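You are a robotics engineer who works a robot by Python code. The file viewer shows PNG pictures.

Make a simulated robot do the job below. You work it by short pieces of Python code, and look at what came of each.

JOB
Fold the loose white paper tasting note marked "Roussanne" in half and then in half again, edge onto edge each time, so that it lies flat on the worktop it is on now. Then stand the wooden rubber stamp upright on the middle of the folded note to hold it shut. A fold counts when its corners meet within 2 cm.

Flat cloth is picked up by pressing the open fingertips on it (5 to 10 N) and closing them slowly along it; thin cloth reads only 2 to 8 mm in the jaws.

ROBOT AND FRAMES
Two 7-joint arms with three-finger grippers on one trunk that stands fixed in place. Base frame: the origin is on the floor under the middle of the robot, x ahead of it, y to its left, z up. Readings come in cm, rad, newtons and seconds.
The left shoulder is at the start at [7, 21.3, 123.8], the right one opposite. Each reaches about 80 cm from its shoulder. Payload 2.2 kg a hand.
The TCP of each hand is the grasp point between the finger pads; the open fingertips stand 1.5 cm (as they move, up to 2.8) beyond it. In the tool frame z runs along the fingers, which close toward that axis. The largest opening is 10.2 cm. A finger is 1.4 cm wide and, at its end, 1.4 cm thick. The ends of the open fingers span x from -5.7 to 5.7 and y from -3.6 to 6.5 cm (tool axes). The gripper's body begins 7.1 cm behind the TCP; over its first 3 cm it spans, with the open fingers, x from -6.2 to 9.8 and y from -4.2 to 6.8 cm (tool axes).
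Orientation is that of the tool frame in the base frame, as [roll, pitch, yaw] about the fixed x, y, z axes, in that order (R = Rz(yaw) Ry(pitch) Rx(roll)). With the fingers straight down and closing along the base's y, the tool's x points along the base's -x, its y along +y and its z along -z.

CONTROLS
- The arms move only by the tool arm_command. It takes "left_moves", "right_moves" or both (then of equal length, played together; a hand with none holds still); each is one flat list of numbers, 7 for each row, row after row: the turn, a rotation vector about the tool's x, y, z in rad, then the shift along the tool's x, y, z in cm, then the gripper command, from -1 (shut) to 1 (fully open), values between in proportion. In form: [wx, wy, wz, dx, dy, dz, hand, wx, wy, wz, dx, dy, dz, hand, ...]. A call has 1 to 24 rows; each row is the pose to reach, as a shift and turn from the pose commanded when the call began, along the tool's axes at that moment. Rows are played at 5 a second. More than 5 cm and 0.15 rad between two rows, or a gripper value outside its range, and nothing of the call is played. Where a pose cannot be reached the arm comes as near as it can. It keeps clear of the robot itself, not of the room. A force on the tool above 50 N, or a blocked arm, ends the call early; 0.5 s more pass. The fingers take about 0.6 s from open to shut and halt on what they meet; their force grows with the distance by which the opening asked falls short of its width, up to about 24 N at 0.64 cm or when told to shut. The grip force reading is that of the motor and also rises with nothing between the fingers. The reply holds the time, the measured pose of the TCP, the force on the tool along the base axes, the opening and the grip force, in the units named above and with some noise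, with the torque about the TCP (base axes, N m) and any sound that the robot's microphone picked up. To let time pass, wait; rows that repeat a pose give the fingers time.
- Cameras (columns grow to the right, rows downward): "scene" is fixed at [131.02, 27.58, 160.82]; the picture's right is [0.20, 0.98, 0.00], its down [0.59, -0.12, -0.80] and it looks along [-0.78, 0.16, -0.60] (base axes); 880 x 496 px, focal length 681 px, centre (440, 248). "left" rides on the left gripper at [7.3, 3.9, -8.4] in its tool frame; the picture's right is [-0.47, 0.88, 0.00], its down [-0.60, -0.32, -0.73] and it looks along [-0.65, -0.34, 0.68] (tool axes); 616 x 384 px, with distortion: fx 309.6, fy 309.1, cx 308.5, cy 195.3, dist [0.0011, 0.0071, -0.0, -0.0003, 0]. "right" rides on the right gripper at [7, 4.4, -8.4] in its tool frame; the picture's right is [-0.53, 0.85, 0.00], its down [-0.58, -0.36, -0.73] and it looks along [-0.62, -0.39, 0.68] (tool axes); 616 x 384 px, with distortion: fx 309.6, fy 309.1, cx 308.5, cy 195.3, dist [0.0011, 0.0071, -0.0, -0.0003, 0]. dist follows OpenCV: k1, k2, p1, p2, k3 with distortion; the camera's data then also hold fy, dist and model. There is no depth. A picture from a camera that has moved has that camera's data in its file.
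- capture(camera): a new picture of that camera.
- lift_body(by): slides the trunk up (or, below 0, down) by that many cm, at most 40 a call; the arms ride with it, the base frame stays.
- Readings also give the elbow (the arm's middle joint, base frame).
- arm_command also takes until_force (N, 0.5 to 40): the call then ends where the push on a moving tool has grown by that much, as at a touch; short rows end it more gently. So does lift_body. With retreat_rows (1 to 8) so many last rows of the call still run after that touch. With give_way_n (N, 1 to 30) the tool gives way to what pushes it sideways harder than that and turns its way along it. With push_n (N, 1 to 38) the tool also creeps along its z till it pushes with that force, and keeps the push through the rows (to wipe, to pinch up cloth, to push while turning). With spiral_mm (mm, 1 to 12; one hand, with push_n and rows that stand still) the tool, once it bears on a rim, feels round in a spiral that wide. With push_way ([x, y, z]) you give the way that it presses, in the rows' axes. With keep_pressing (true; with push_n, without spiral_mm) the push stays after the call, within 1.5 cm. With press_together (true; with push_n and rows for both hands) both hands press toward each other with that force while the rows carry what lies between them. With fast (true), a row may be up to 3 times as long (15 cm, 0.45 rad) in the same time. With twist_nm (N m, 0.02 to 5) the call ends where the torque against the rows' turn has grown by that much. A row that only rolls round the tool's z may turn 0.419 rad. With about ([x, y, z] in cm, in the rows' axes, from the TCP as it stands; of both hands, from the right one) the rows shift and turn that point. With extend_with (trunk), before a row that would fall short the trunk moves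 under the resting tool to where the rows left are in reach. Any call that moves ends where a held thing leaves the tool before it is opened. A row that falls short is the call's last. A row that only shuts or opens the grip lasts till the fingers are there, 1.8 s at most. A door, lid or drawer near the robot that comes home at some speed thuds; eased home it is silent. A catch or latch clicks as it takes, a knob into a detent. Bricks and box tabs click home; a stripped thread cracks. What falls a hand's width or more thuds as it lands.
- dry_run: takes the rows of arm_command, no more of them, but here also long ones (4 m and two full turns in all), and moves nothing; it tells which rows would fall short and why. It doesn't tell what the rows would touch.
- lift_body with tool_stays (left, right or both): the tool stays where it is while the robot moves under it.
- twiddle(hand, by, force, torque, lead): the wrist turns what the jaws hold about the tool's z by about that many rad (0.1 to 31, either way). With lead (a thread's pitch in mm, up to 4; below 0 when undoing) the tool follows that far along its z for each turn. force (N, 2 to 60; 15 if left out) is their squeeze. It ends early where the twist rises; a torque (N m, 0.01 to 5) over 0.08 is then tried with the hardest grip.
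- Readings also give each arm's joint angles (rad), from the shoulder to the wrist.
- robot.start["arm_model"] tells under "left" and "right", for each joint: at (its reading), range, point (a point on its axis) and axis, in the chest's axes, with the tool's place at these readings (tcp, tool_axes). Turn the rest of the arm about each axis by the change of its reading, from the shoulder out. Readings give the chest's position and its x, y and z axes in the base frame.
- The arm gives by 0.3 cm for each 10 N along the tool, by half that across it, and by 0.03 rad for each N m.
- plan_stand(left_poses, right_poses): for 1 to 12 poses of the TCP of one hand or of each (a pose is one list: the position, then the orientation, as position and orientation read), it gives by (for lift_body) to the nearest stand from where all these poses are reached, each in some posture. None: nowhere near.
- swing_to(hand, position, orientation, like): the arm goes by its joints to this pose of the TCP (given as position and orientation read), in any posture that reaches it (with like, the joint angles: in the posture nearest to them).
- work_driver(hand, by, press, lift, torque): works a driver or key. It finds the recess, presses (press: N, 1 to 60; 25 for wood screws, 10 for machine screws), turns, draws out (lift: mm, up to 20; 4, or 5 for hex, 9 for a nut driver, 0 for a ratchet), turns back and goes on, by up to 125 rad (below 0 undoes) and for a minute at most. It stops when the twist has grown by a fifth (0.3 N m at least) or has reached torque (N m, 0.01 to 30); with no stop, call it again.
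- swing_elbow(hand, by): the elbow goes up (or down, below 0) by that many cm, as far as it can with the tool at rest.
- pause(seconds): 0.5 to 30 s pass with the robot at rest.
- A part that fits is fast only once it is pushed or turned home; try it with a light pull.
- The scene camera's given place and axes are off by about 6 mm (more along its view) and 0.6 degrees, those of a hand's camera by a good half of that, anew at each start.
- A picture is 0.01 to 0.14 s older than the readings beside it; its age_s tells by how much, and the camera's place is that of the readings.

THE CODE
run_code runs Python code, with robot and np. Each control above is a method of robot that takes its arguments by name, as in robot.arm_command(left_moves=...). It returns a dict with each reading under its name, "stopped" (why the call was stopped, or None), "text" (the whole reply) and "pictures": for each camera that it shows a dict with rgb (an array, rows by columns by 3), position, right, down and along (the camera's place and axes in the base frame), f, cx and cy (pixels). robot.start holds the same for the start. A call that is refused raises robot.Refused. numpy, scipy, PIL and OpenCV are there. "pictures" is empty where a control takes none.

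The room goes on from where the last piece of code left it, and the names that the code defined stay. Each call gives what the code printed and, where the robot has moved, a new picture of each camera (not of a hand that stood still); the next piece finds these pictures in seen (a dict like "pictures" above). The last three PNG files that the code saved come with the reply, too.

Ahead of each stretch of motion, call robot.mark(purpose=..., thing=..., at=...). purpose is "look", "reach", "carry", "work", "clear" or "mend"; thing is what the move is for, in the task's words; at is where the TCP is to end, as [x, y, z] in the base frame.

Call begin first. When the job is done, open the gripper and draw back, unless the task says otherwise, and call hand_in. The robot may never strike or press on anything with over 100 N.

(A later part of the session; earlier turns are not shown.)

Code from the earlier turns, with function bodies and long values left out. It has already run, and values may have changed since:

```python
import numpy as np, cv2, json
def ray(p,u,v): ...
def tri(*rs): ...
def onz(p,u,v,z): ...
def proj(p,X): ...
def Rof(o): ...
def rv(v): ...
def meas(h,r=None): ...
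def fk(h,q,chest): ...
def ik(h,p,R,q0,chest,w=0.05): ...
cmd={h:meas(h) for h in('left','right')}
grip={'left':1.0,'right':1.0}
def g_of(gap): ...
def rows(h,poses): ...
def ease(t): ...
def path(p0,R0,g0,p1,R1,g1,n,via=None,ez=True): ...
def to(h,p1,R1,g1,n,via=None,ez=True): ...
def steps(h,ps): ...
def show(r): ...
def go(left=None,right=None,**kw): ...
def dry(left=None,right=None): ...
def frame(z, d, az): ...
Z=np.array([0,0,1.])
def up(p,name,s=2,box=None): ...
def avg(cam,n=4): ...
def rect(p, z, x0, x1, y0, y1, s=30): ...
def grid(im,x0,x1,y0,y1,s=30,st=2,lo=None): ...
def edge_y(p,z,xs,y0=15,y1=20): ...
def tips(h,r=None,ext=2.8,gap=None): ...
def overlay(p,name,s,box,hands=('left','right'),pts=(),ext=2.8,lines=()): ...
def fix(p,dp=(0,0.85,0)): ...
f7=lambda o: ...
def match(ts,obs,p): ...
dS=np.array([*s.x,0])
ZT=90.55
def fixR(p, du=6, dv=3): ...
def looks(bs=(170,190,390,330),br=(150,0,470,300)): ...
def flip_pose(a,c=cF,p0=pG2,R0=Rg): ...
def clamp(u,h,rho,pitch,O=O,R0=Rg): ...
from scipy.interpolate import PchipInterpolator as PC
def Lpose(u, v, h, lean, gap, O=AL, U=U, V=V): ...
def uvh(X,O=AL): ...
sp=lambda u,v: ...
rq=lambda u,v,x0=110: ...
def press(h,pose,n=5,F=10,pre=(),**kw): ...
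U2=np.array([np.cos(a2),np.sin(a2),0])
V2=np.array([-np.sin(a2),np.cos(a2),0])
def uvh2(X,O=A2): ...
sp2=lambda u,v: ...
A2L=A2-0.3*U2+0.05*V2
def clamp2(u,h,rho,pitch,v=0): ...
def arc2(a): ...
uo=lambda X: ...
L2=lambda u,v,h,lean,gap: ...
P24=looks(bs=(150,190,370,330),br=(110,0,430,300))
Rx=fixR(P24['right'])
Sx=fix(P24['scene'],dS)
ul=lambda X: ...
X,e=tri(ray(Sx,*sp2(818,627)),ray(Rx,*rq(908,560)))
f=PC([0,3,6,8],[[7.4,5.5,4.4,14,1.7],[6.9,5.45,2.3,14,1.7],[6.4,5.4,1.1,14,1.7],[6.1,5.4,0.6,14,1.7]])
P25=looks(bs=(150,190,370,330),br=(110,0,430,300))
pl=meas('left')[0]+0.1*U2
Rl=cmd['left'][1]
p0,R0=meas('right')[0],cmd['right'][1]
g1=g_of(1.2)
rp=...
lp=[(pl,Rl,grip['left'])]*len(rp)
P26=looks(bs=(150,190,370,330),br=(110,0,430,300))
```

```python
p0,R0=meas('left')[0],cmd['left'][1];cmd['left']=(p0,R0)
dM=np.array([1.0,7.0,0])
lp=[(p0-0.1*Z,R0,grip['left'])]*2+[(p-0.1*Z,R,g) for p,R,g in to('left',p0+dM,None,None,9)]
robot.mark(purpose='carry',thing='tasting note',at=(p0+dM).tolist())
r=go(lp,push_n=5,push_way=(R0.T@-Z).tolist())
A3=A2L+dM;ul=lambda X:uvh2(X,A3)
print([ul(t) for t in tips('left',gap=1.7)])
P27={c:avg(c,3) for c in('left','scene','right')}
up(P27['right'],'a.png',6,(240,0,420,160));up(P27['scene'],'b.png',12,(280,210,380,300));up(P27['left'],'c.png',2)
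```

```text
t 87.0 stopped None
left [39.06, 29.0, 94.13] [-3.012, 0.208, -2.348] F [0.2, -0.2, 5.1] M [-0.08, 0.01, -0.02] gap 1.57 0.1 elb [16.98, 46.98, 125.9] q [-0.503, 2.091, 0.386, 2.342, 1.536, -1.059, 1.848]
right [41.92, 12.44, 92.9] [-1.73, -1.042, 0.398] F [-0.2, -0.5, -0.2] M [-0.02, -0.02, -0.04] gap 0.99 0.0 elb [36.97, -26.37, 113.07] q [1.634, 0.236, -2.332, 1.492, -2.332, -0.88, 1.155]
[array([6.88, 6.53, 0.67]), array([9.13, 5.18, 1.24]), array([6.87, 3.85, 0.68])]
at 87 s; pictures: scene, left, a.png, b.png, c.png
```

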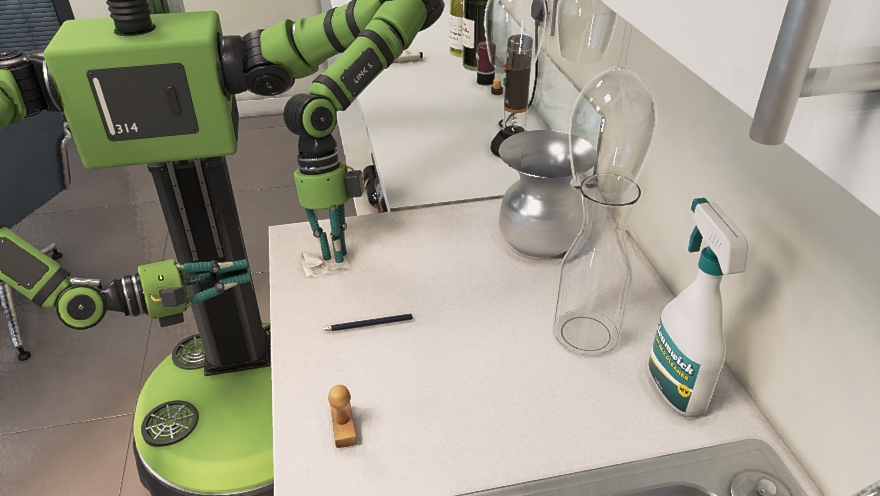

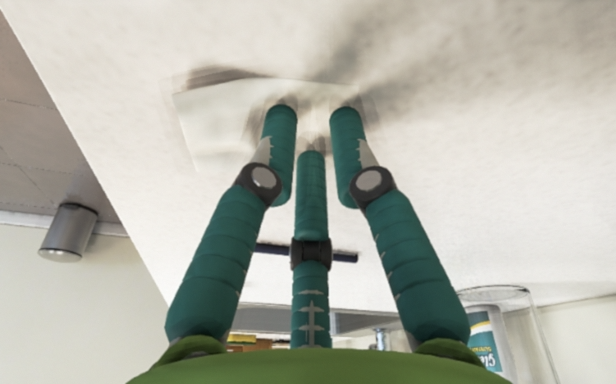

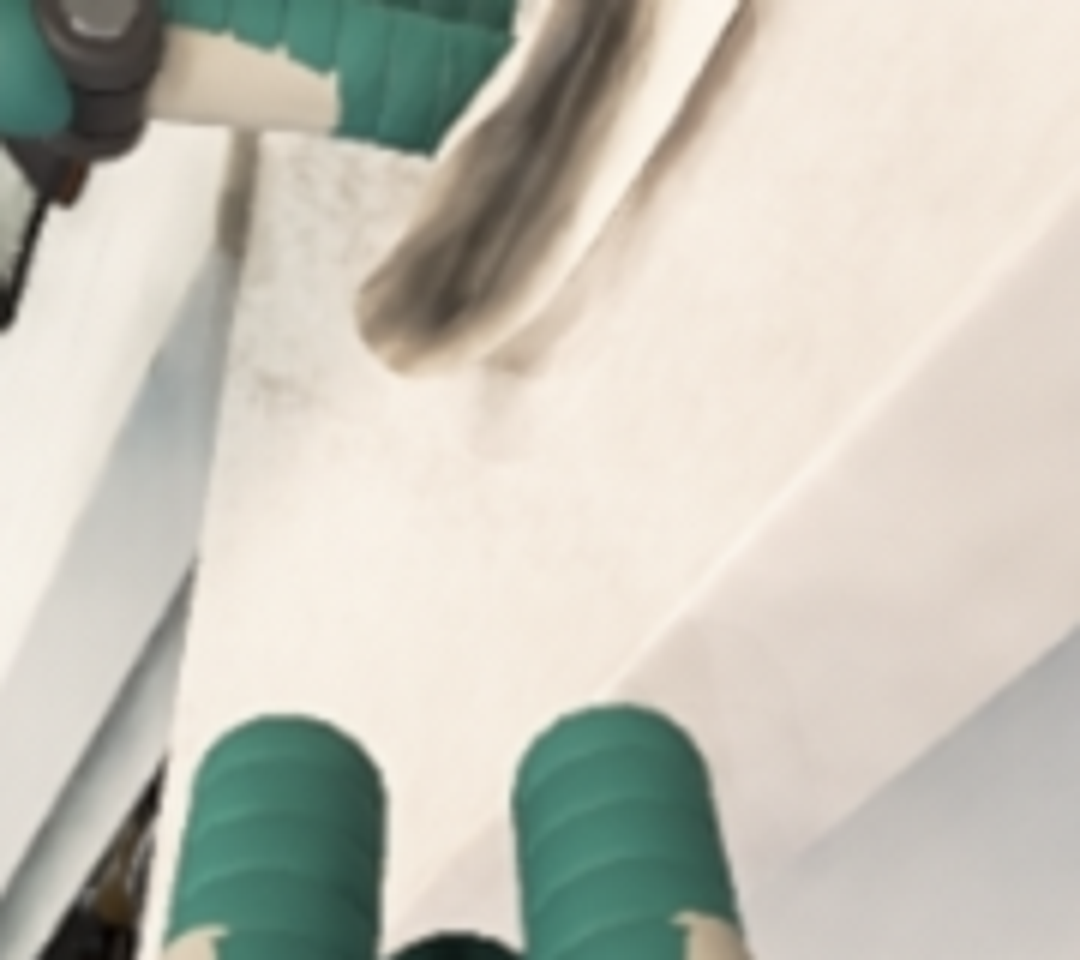

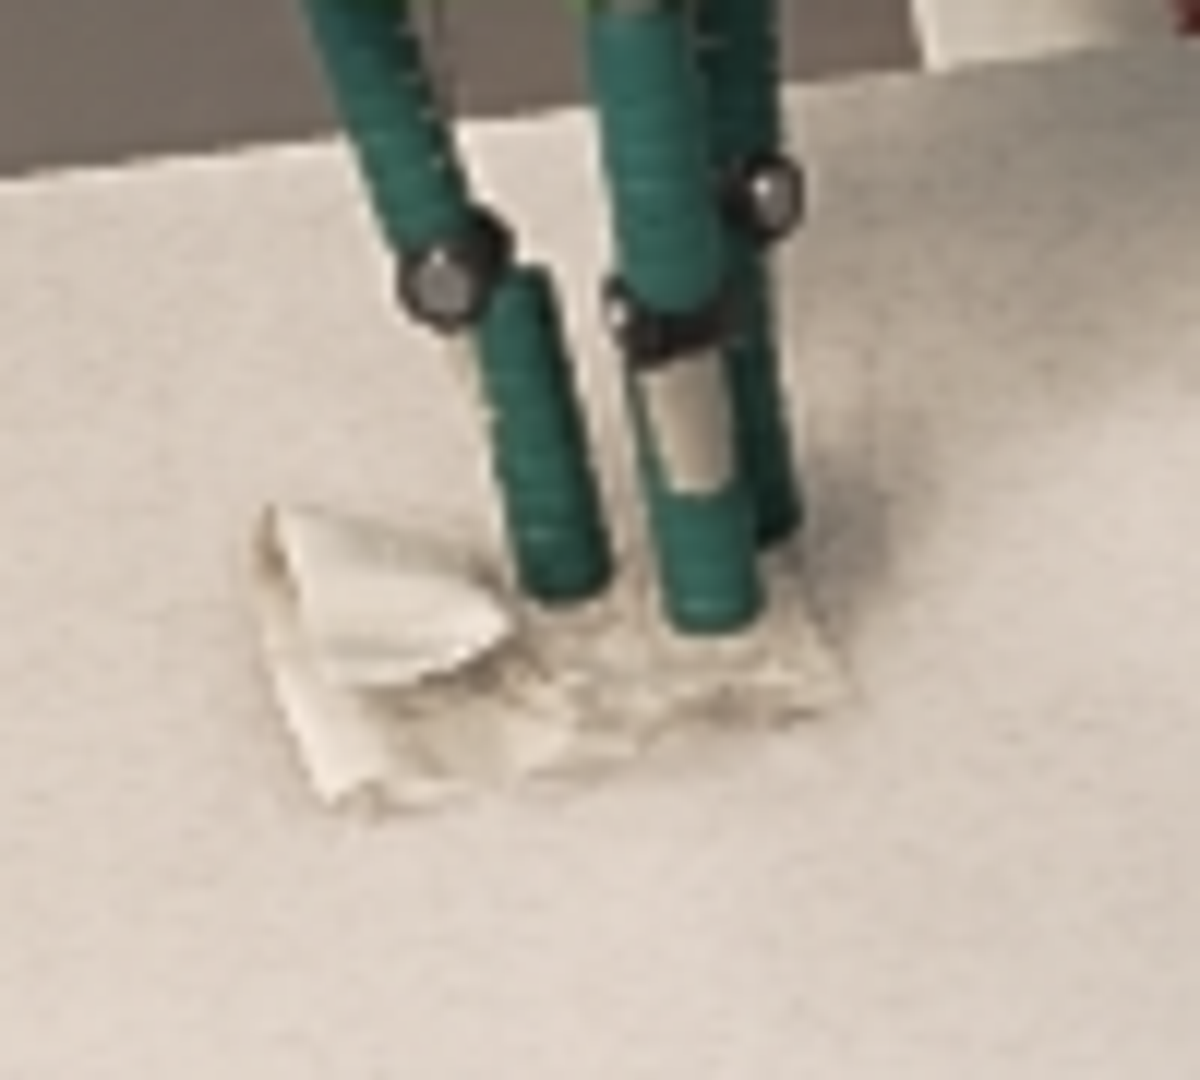

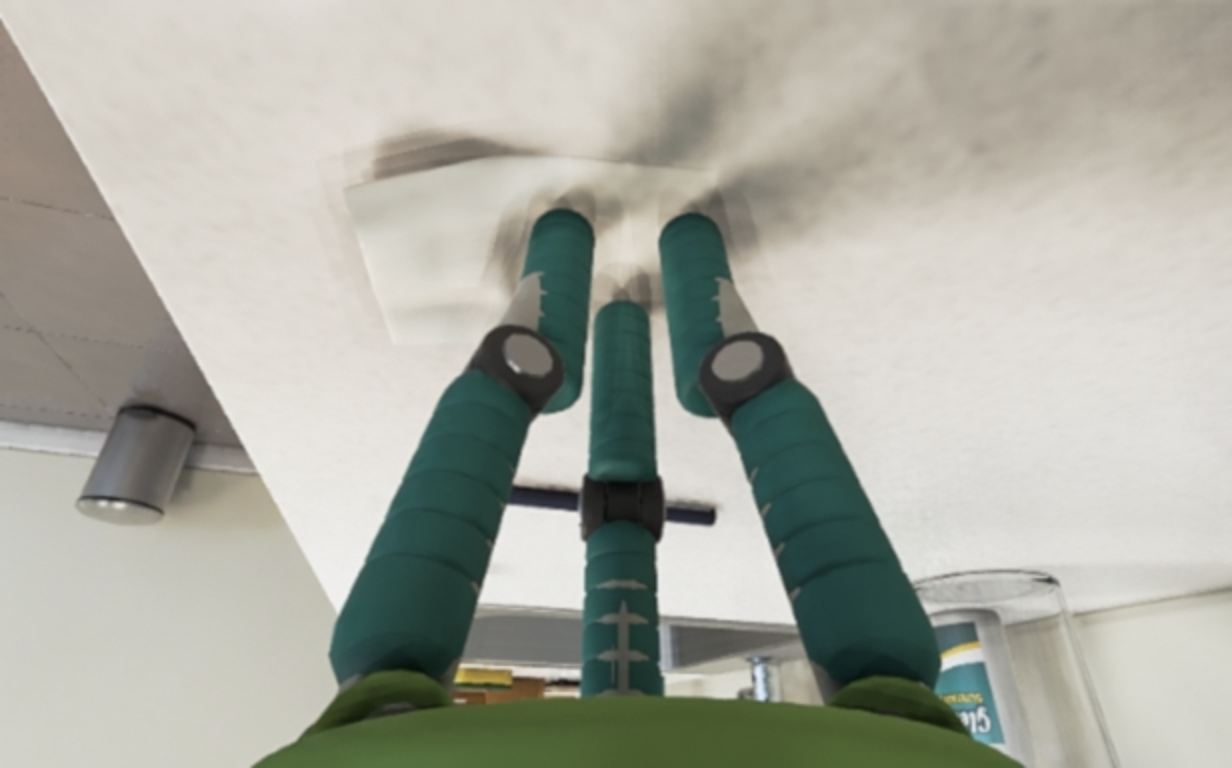

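```python
L3=lambda u,v,h,lean,gap:Lpose(u,v,h,lean,gap,O=A3,U=U2,V=V2)
f=PC([0,3,7],[[6.88,5.2,0.15,14,1.7],[6.9,5.0,2.8,12,1.7],[6.7,2.0,3.3,6,1.7]])
lp=[L3(*f(i)) for i in range(1,8)]
robot.mark(purpose='reach',thing='tasting note',at=lp[-1][0].tolist())
r=go(lp)
def looks3():
    Q={c:avg(c,4) for c in('left','scene','right')}
    up(Q['right'],'a.png',6,(240,0,420,160));up(Q['scene'],'b.png',12,(280,210,380,300));up(Q['left'],'c.png',4,(140,0,460,220));return Q
P28=looks3()
```

```text
t 89.6 stopped None
left [40.1, 25.92, 97.03] [-3.086, 0.089, -2.354] F [-0.2, -0.3, 0.6] M [0.02, 0.02, -0.03] gap 1.57 0.1 elb [19.51, 44.29, 128.66] q [-0.565, 2.246, 0.531, 2.197, 1.859, -1.101, 1.735]
right [41.95, 12.47, 92.88] [-1.728, -1.041, 0.399] F [0.7, 0.8, 1.1] M [-0.03, -0.04, -0.01] gap 0.99 0.0 elb [36.97, -26.37, 113.07] q [1.634, 0.236, -2.332, 1.492, -2.332, -0.88, 1.155]
at 90 s; pictures: scene, left, a.png, b.png, c.png
```

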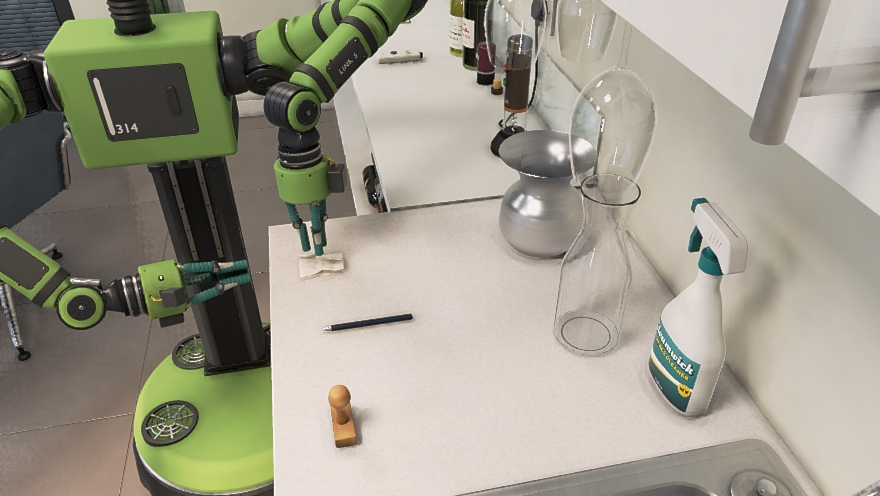

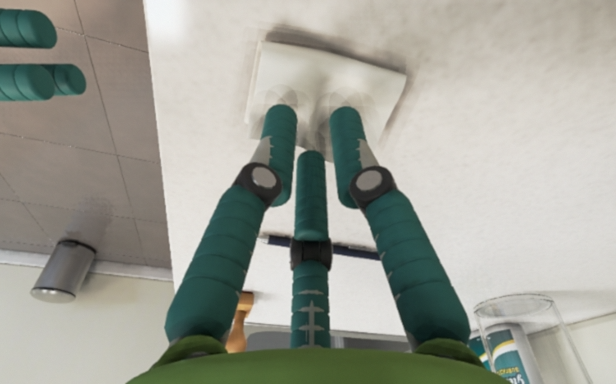

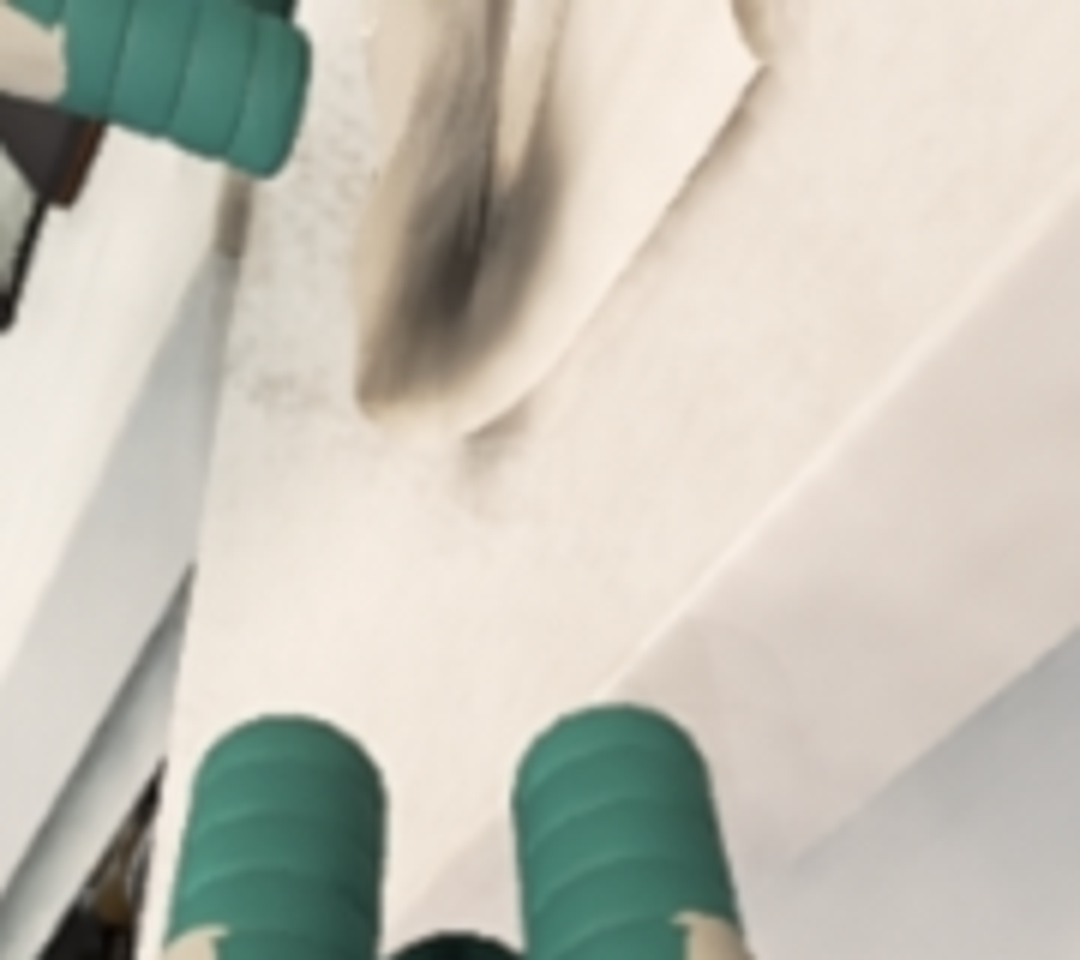

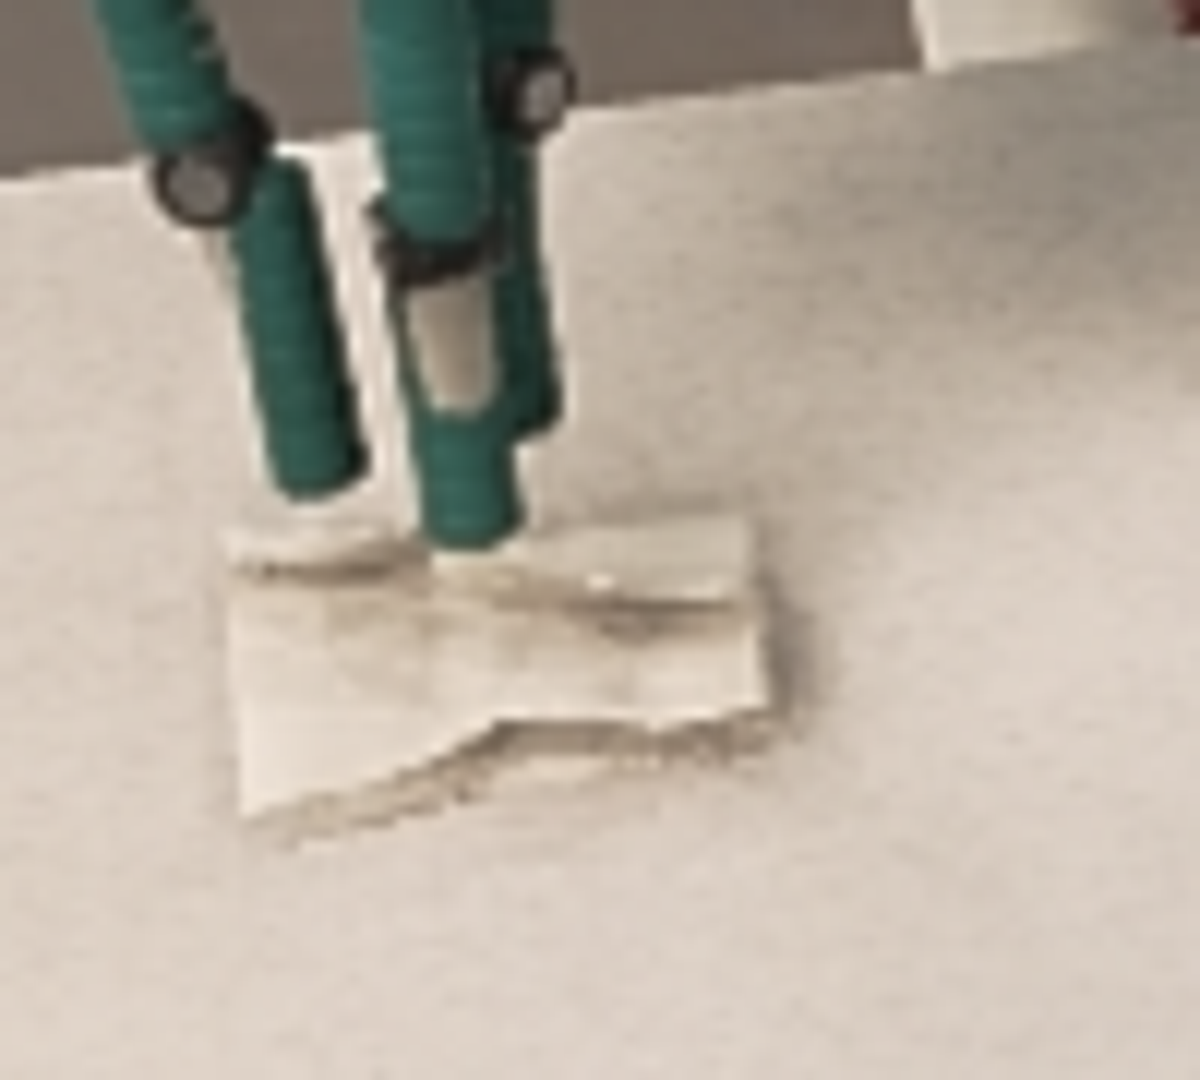

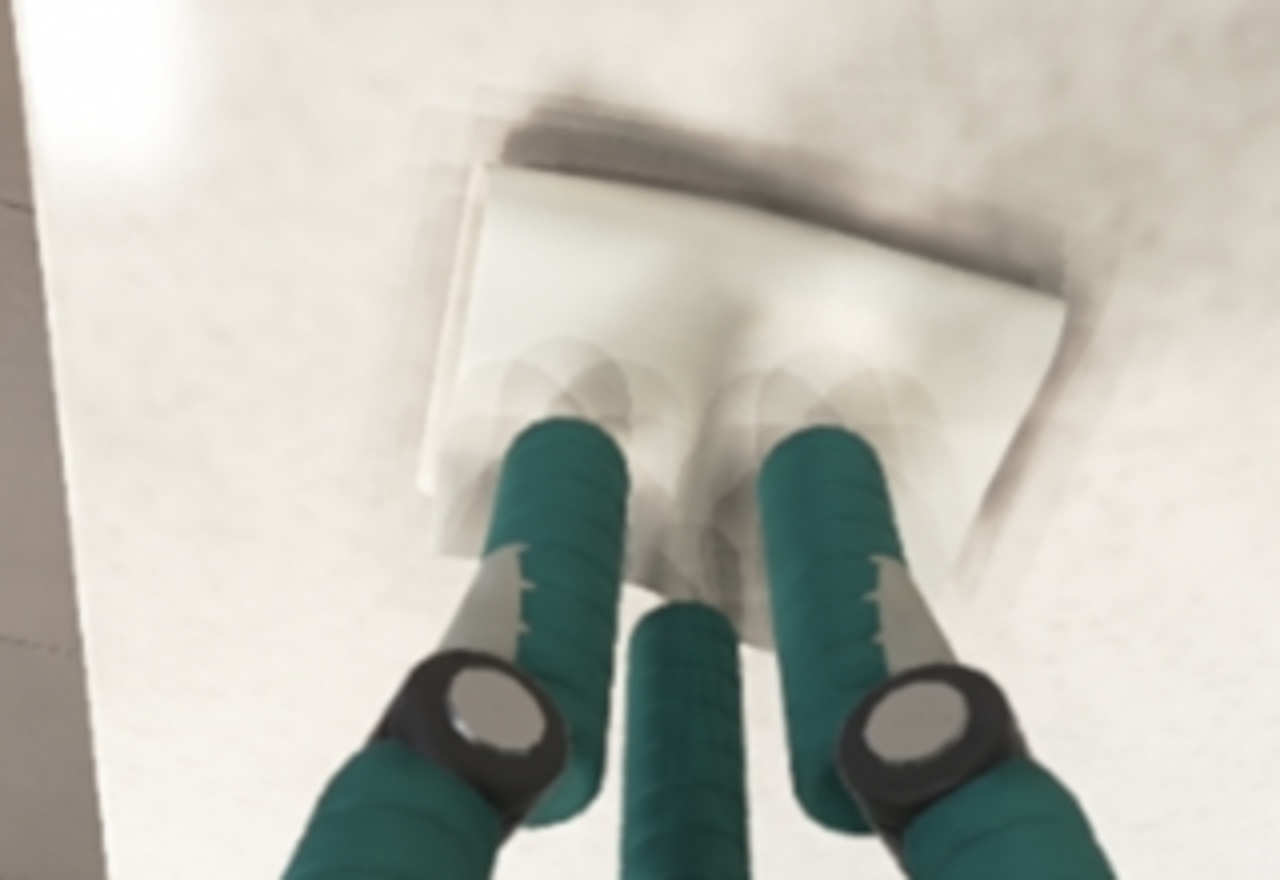

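```python
s3=lambda u,v:(280+u/12-.5,210+v/12-.5)
l3=lambda u,v:(140+u/4-.5,v/4-.5)
r3=lambda u,v:(240+u/6-.5,v/6-.5)
Sx=fix(P28['scene'],dS);Lx=P28['left'];Rx=fixR(P28['right'])
for k,a,b in(('bottom near',(243,815),(417,488)),('top near',(232,568),(437,553))):
    X,e=tri(ray(Sx,*s3(*a)),ray(Lx,*l3(*b)));print(k,ul(X),e)
X,e=tri(ray(Sx,*s3(243,815)),ray(Rx,*r3(765,63)));print('bottom near s+r',ul(X),e)
X,e=tri(ray(Lx,*l3(487,163)),ray(Rx,*r3(385,425)));print('crease near l+r',ul(X),e)
for px in((487,163),(740,205),(1066,303)):print('crease',[ul(onz(Lx,*l3(*px),ZT+h)) for h in(0.4,1.0)])
for k,px,hs in(('bottom far',(775,708),(0.4,1)),('top far',(755,597),(2,3)),('bottom far low',(785,755),(0,0.3))):print(k,[ul(onz(Sx,*s3(*px),ZT+h)) for h in hs])
print([ul(t) for t in tips('left',gap=1.7)])
up(P28['right'],'a.png',2)
```

```text
bottom near [ 9.55 -1.71  0.4 ] [np.float64(0.15659970978532428), np.float64(0.15659970978533472)]
top near [ 8.04 -0.97  3.3 ] [np.float64(0.2138132874085695), np.float64(0.21381328740855898)]
bottom near s+r [ 9.62 -1.88  0.58] [np.float64(0.06913864983757485), np.float64(0.06913864983756632)]
crease near l+r [ 4.38 -0.04  1.6 ] [np.float64(0.02155512318051049), np.float64(0.02155512318050011)]
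crease [array([ 4.97, -0.21,  0.4 ]), array([ 4.67, -0.13,  1.  ])]
crease [array([5.31, 2.61, 0.4 ]), array([5.  , 2.57, 1.  ])]
crease [array([6.35, 6.64, 0.4 ]), array([5.98, 6.42, 1.  ])]
bottom far [array([10.52,  5.32,  0.4 ]), array([11.25,  5.1 ,  1.  ])]
top far [array([10.07,  5.34,  2.  ]), array([11.32,  4.97,  3.  ])]
bottom far low [array([11.06,  5.23,  0.  ]), array([11.42,  5.12,  0.3 ])]
[array([6.68, 3.3 , 3.61]), array([8.99, 1.95, 3.86]), array([6.68, 0.61, 3.62])]
at 90 s; pictures: a.png
```

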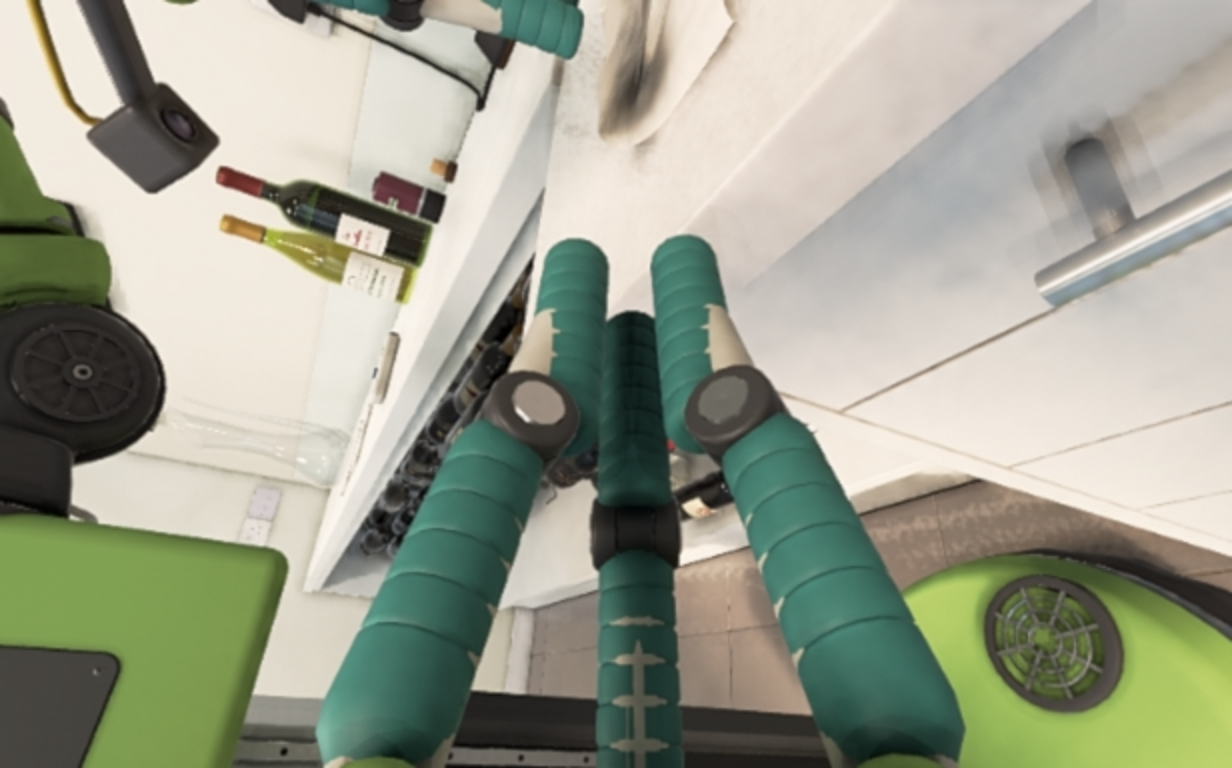

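```python
pts=[(765,63),(650,230),(540,380),(470,435),(420,442),(380,425),(358,395),(355,290),(375,180),(380,90),(366,0)]
ys=np.interp(range(len(pts)),[0,4,10],[22.9,23.15,23.3])
pr=[]
for px,y in zip(pts,ys):
    o,d=ray(Rx,*r3(*px));X=o+d*(y-o[1])/d[1];pr.append(X);print(X-[0,0,ZT])
pr=np.array(pr);print(np.r_[0,np.cumsum(np.linalg.norm(np.diff(pr,axis=0),axis=1))])
X,e=tri(ray(Sx,*s3(232,568)),ray(Lx,*l3(437,553)));print(X-[0,0,ZT],np.linalg.norm(X-pr[-1]))
print(np.array(tips('left',gap=1.7))-[0,0,ZT])
```

```text
[43.4  22.9   0.61]
[41.54 22.96  0.55]
[39.5  23.02  0.54]
[38.46 23.09  0.81]
[38.06 23.15  1.21]
[38.01 23.17  1.69]
[38.22 23.2   2.06]
[39.34 23.23  2.65]
[40.49 23.25  3.01]
[41.28 23.27  3.36]
[41.93 23.3   3.83]
[ 0.    1.87  3.91  4.98  5.56  6.04  6.47  7.73  8.93  9.8  10.6 ]
[41.71 23.32  3.3 ] 0.5745807337283214
[[39.29 27.08  3.61]
 [41.87 26.39  3.86]
 [39.99 24.49  3.62]]
at 90 s; pictures: none, as the robot has not moved
```

```python
EX=np.array([1.,0,0]);EY=np.array([0,1.,0])
def L4(x,y,h,lean,gap,yaw=0):
    a=np.radians(yaw);u=np.array([np.cos(a),np.sin(a),0]);v=np.array([-np.sin(a),np.cos(a),0])
    return Lpose(0,0,h,lean,gap,O=np.array([x,y,0.]),U=u,V=v)
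f=PC([0,3,6,9],[[39.6,25.8,3.3,6,1.7,15],[39.05,25.55,2.9,16,2.4,1],[39.45,25.55,1.75,13,2.4,0],[39.95,25.55,0.75,6,2.4,0]])
lp=[L4(*f(i)) for i in range(1,10)]
print(steps('left',lp))
robot.mark(purpose='work',thing='tasting note',at=(lp[-1][0]-0.5*Z).tolist())
r=go(lp,until_force=10)
print(np.array(tips('left',gap=2.4))-[0,0,ZT])
P29=looks3()
```

```text
(np.float64(0.5561556457311457), 0.14388567295497004)
t 92.0 stopped None
left [40.54, 25.6, 94.61] [-3.084, 0.09, -2.613] F [-0.5, 0.7, 1.4] M [-0.01, 0.0, 0.01] gap 2.21 0.1 elb [20.8, 43.87, 127.62] q [-0.642, 2.244, 0.524, 2.189, 1.806, -1.031, 1.491]
right [41.94, 12.48, 92.89] [-1.731, -1.042, 0.399] F [0.1, 0.3, -0.2] M [0.04, -0.03, -0.04] gap 0.99 0.1 elb [37.1, -26.24, 113.13] q [1.634, 0.236, -2.332, 1.492, -2.332, -0.88, 1.154]
[[39.89 27.23  1.17]
 [42.73 25.59  1.48]
 [39.9  23.94  1.18]]
at 92 s; pictures: scene, left, a.png, b.png, c.png
```

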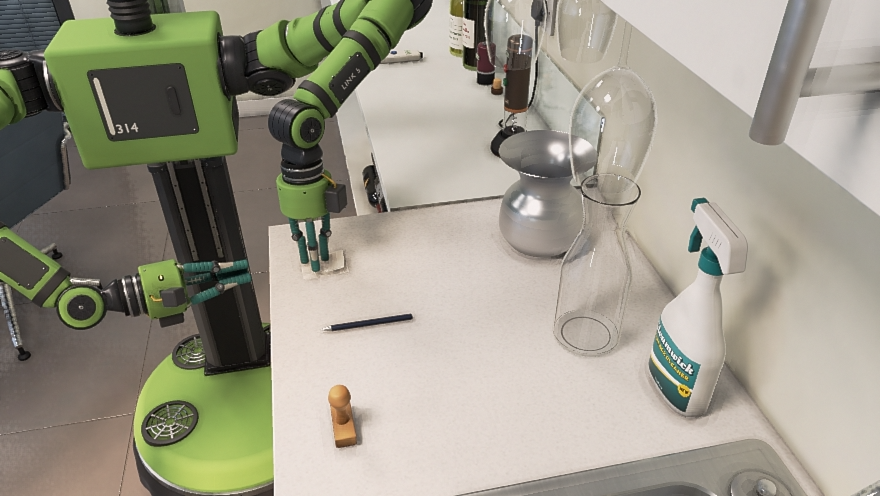

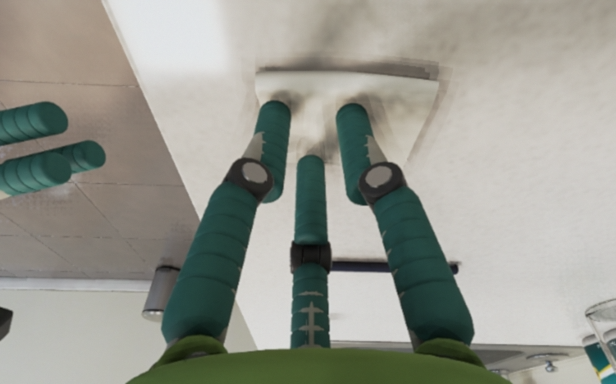

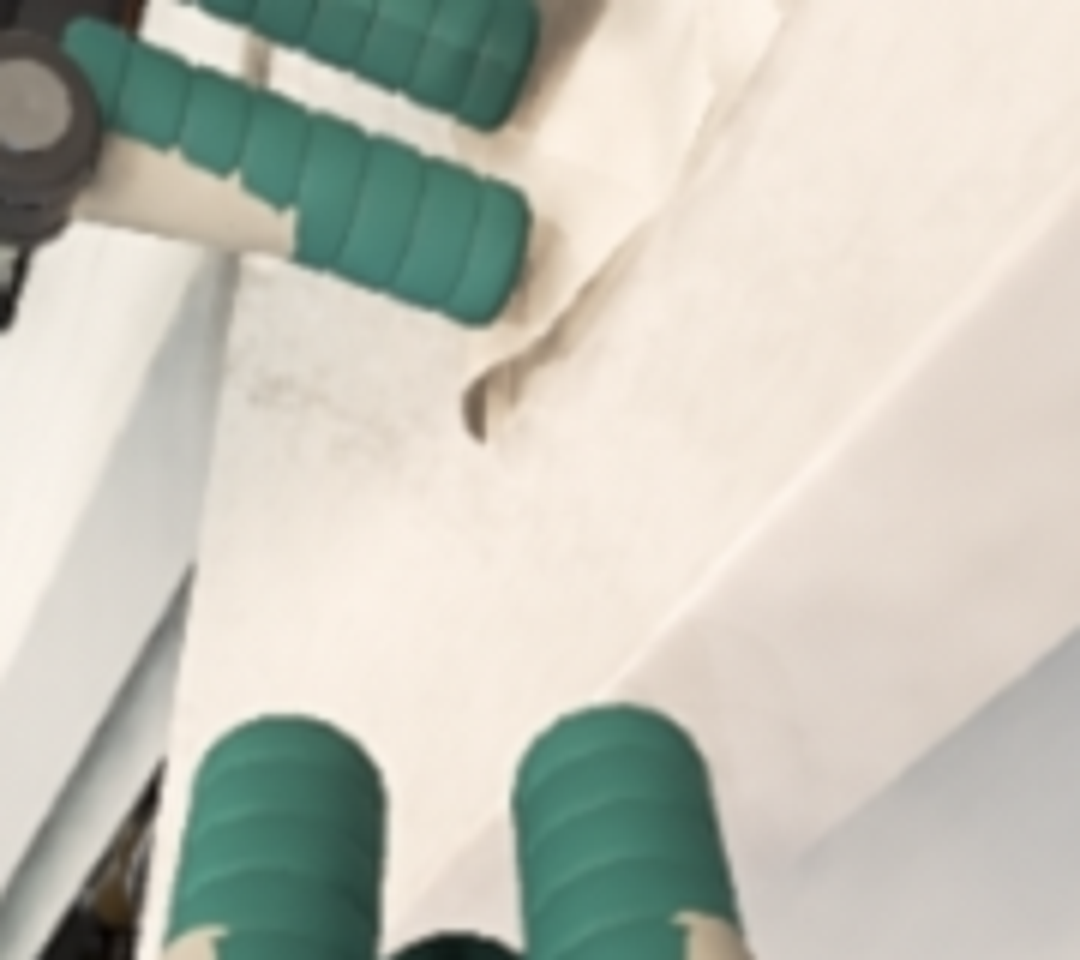

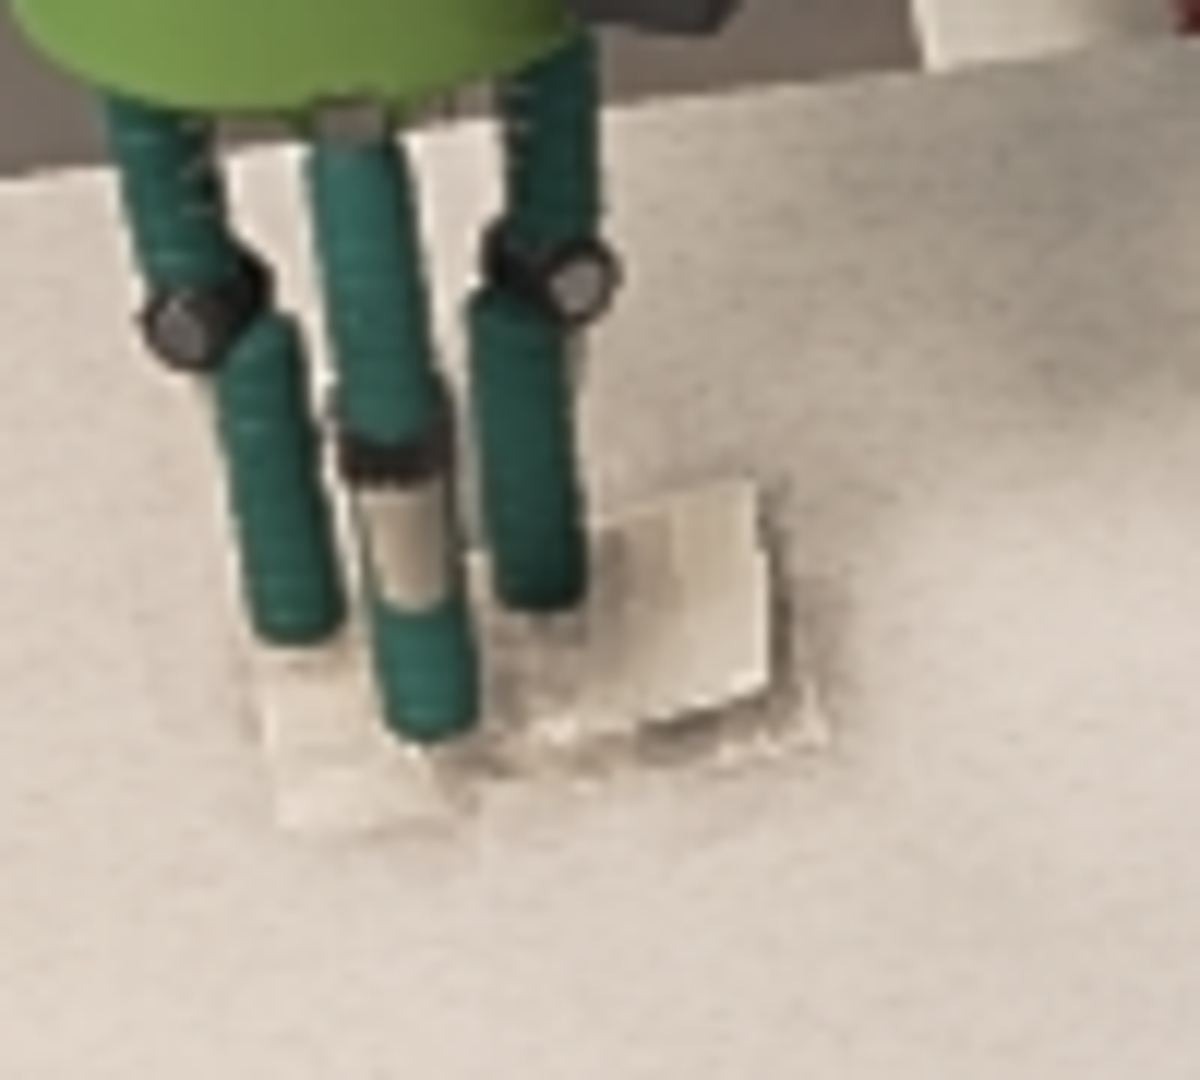

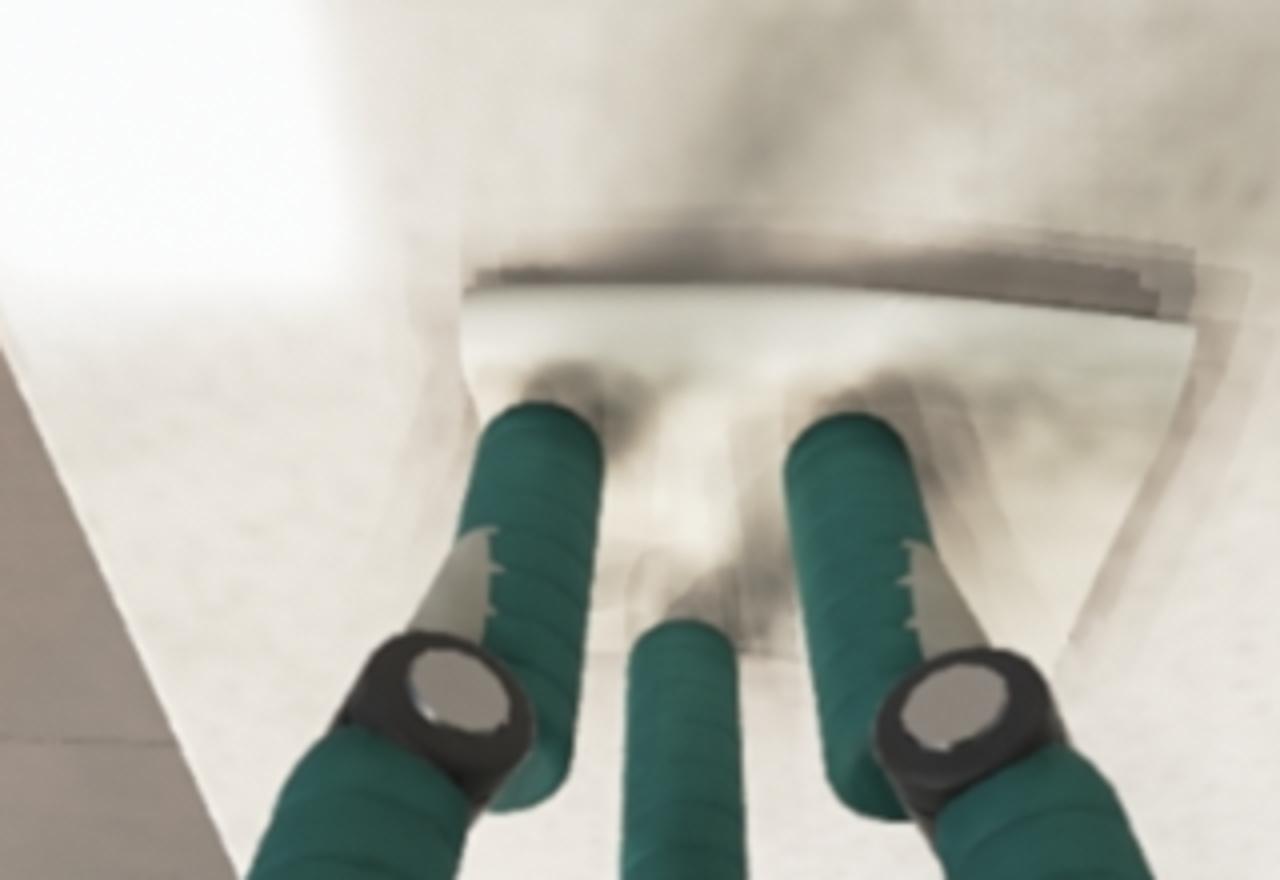

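```python
ps=L4(39.95,25.55,0.5,5,2.4)
robot.mark(purpose='work',thing='tasting note',at=(ps[0]-0.3*Z).tolist())
r=press('left',ps,5,14)
print(np.array(tips('left',gap=2.4))-[0,0,ZT])
Q=avg('scene',3);Q2=avg('right',3)
f=PC([0,3,6],[[39.95,25.55,0.2,5,2.4,0],[39.6,25.55,1.7,14,2.4,0],[38.8,25.5,1.9,20,2.4,0]])
lp=[L4(*f(i)) for i in range(1,7)]
robot.mark(purpose='work',thing='tasting note',at=lp[-1][0].tolist())
r=go(lp)
P30=looks3()
```

```text
t 93.2 stopped None
left [40.8, 25.43, 94.07] [-3.095, 0.08, -2.615] F [0.8, 0.7, 13.5] M [0.04, 0.13, 0.01] gap 2.21 0.1 elb [21.46, 43.87, 127.4] q [-0.67, 2.26, 0.525, 2.169, 1.81, -1.023, 1.484]
right [41.98, 12.27, 92.94] [-1.73, -1.042, 0.4] F [0.1, 0.5, 0.3] M [0.01, 0.03, 0.03] gap 0.99 0.0 elb [36.79, -26.35, 113.06] q [1.63, 0.236, -2.334, 1.494, -2.332, -0.878, 1.152]
[[40.11 27.07  0.64]
 [42.95 25.43  0.91]
 [40.11 23.78  0.64]]
t 95.1 stopped None
left [38.67, 25.54, 95.38] [-2.957, 0.298, -2.589] F [0.8, 0.3, -0.1] M [0.03, -0.01, 0.01] gap 2.21 0.1 elb [16.77, 46.55, 126.52] q [-0.468, 2.107, 0.403, 2.463, 1.424, -0.988, 1.782]
right [42.04, 12.36, 92.94] [-1.73, -1.04, 0.399] F [1.2, -0.4, 0.6] M [0.0, 0.01, 0.04] gap 0.99 0.0 elb [36.76, -26.28, 113.25] q [1.632, 0.237, -2.334, 1.494, -2.332, -0.878, 1.152]
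at 95 s; pictures: scene, left, a.png, b.png, c.png
```

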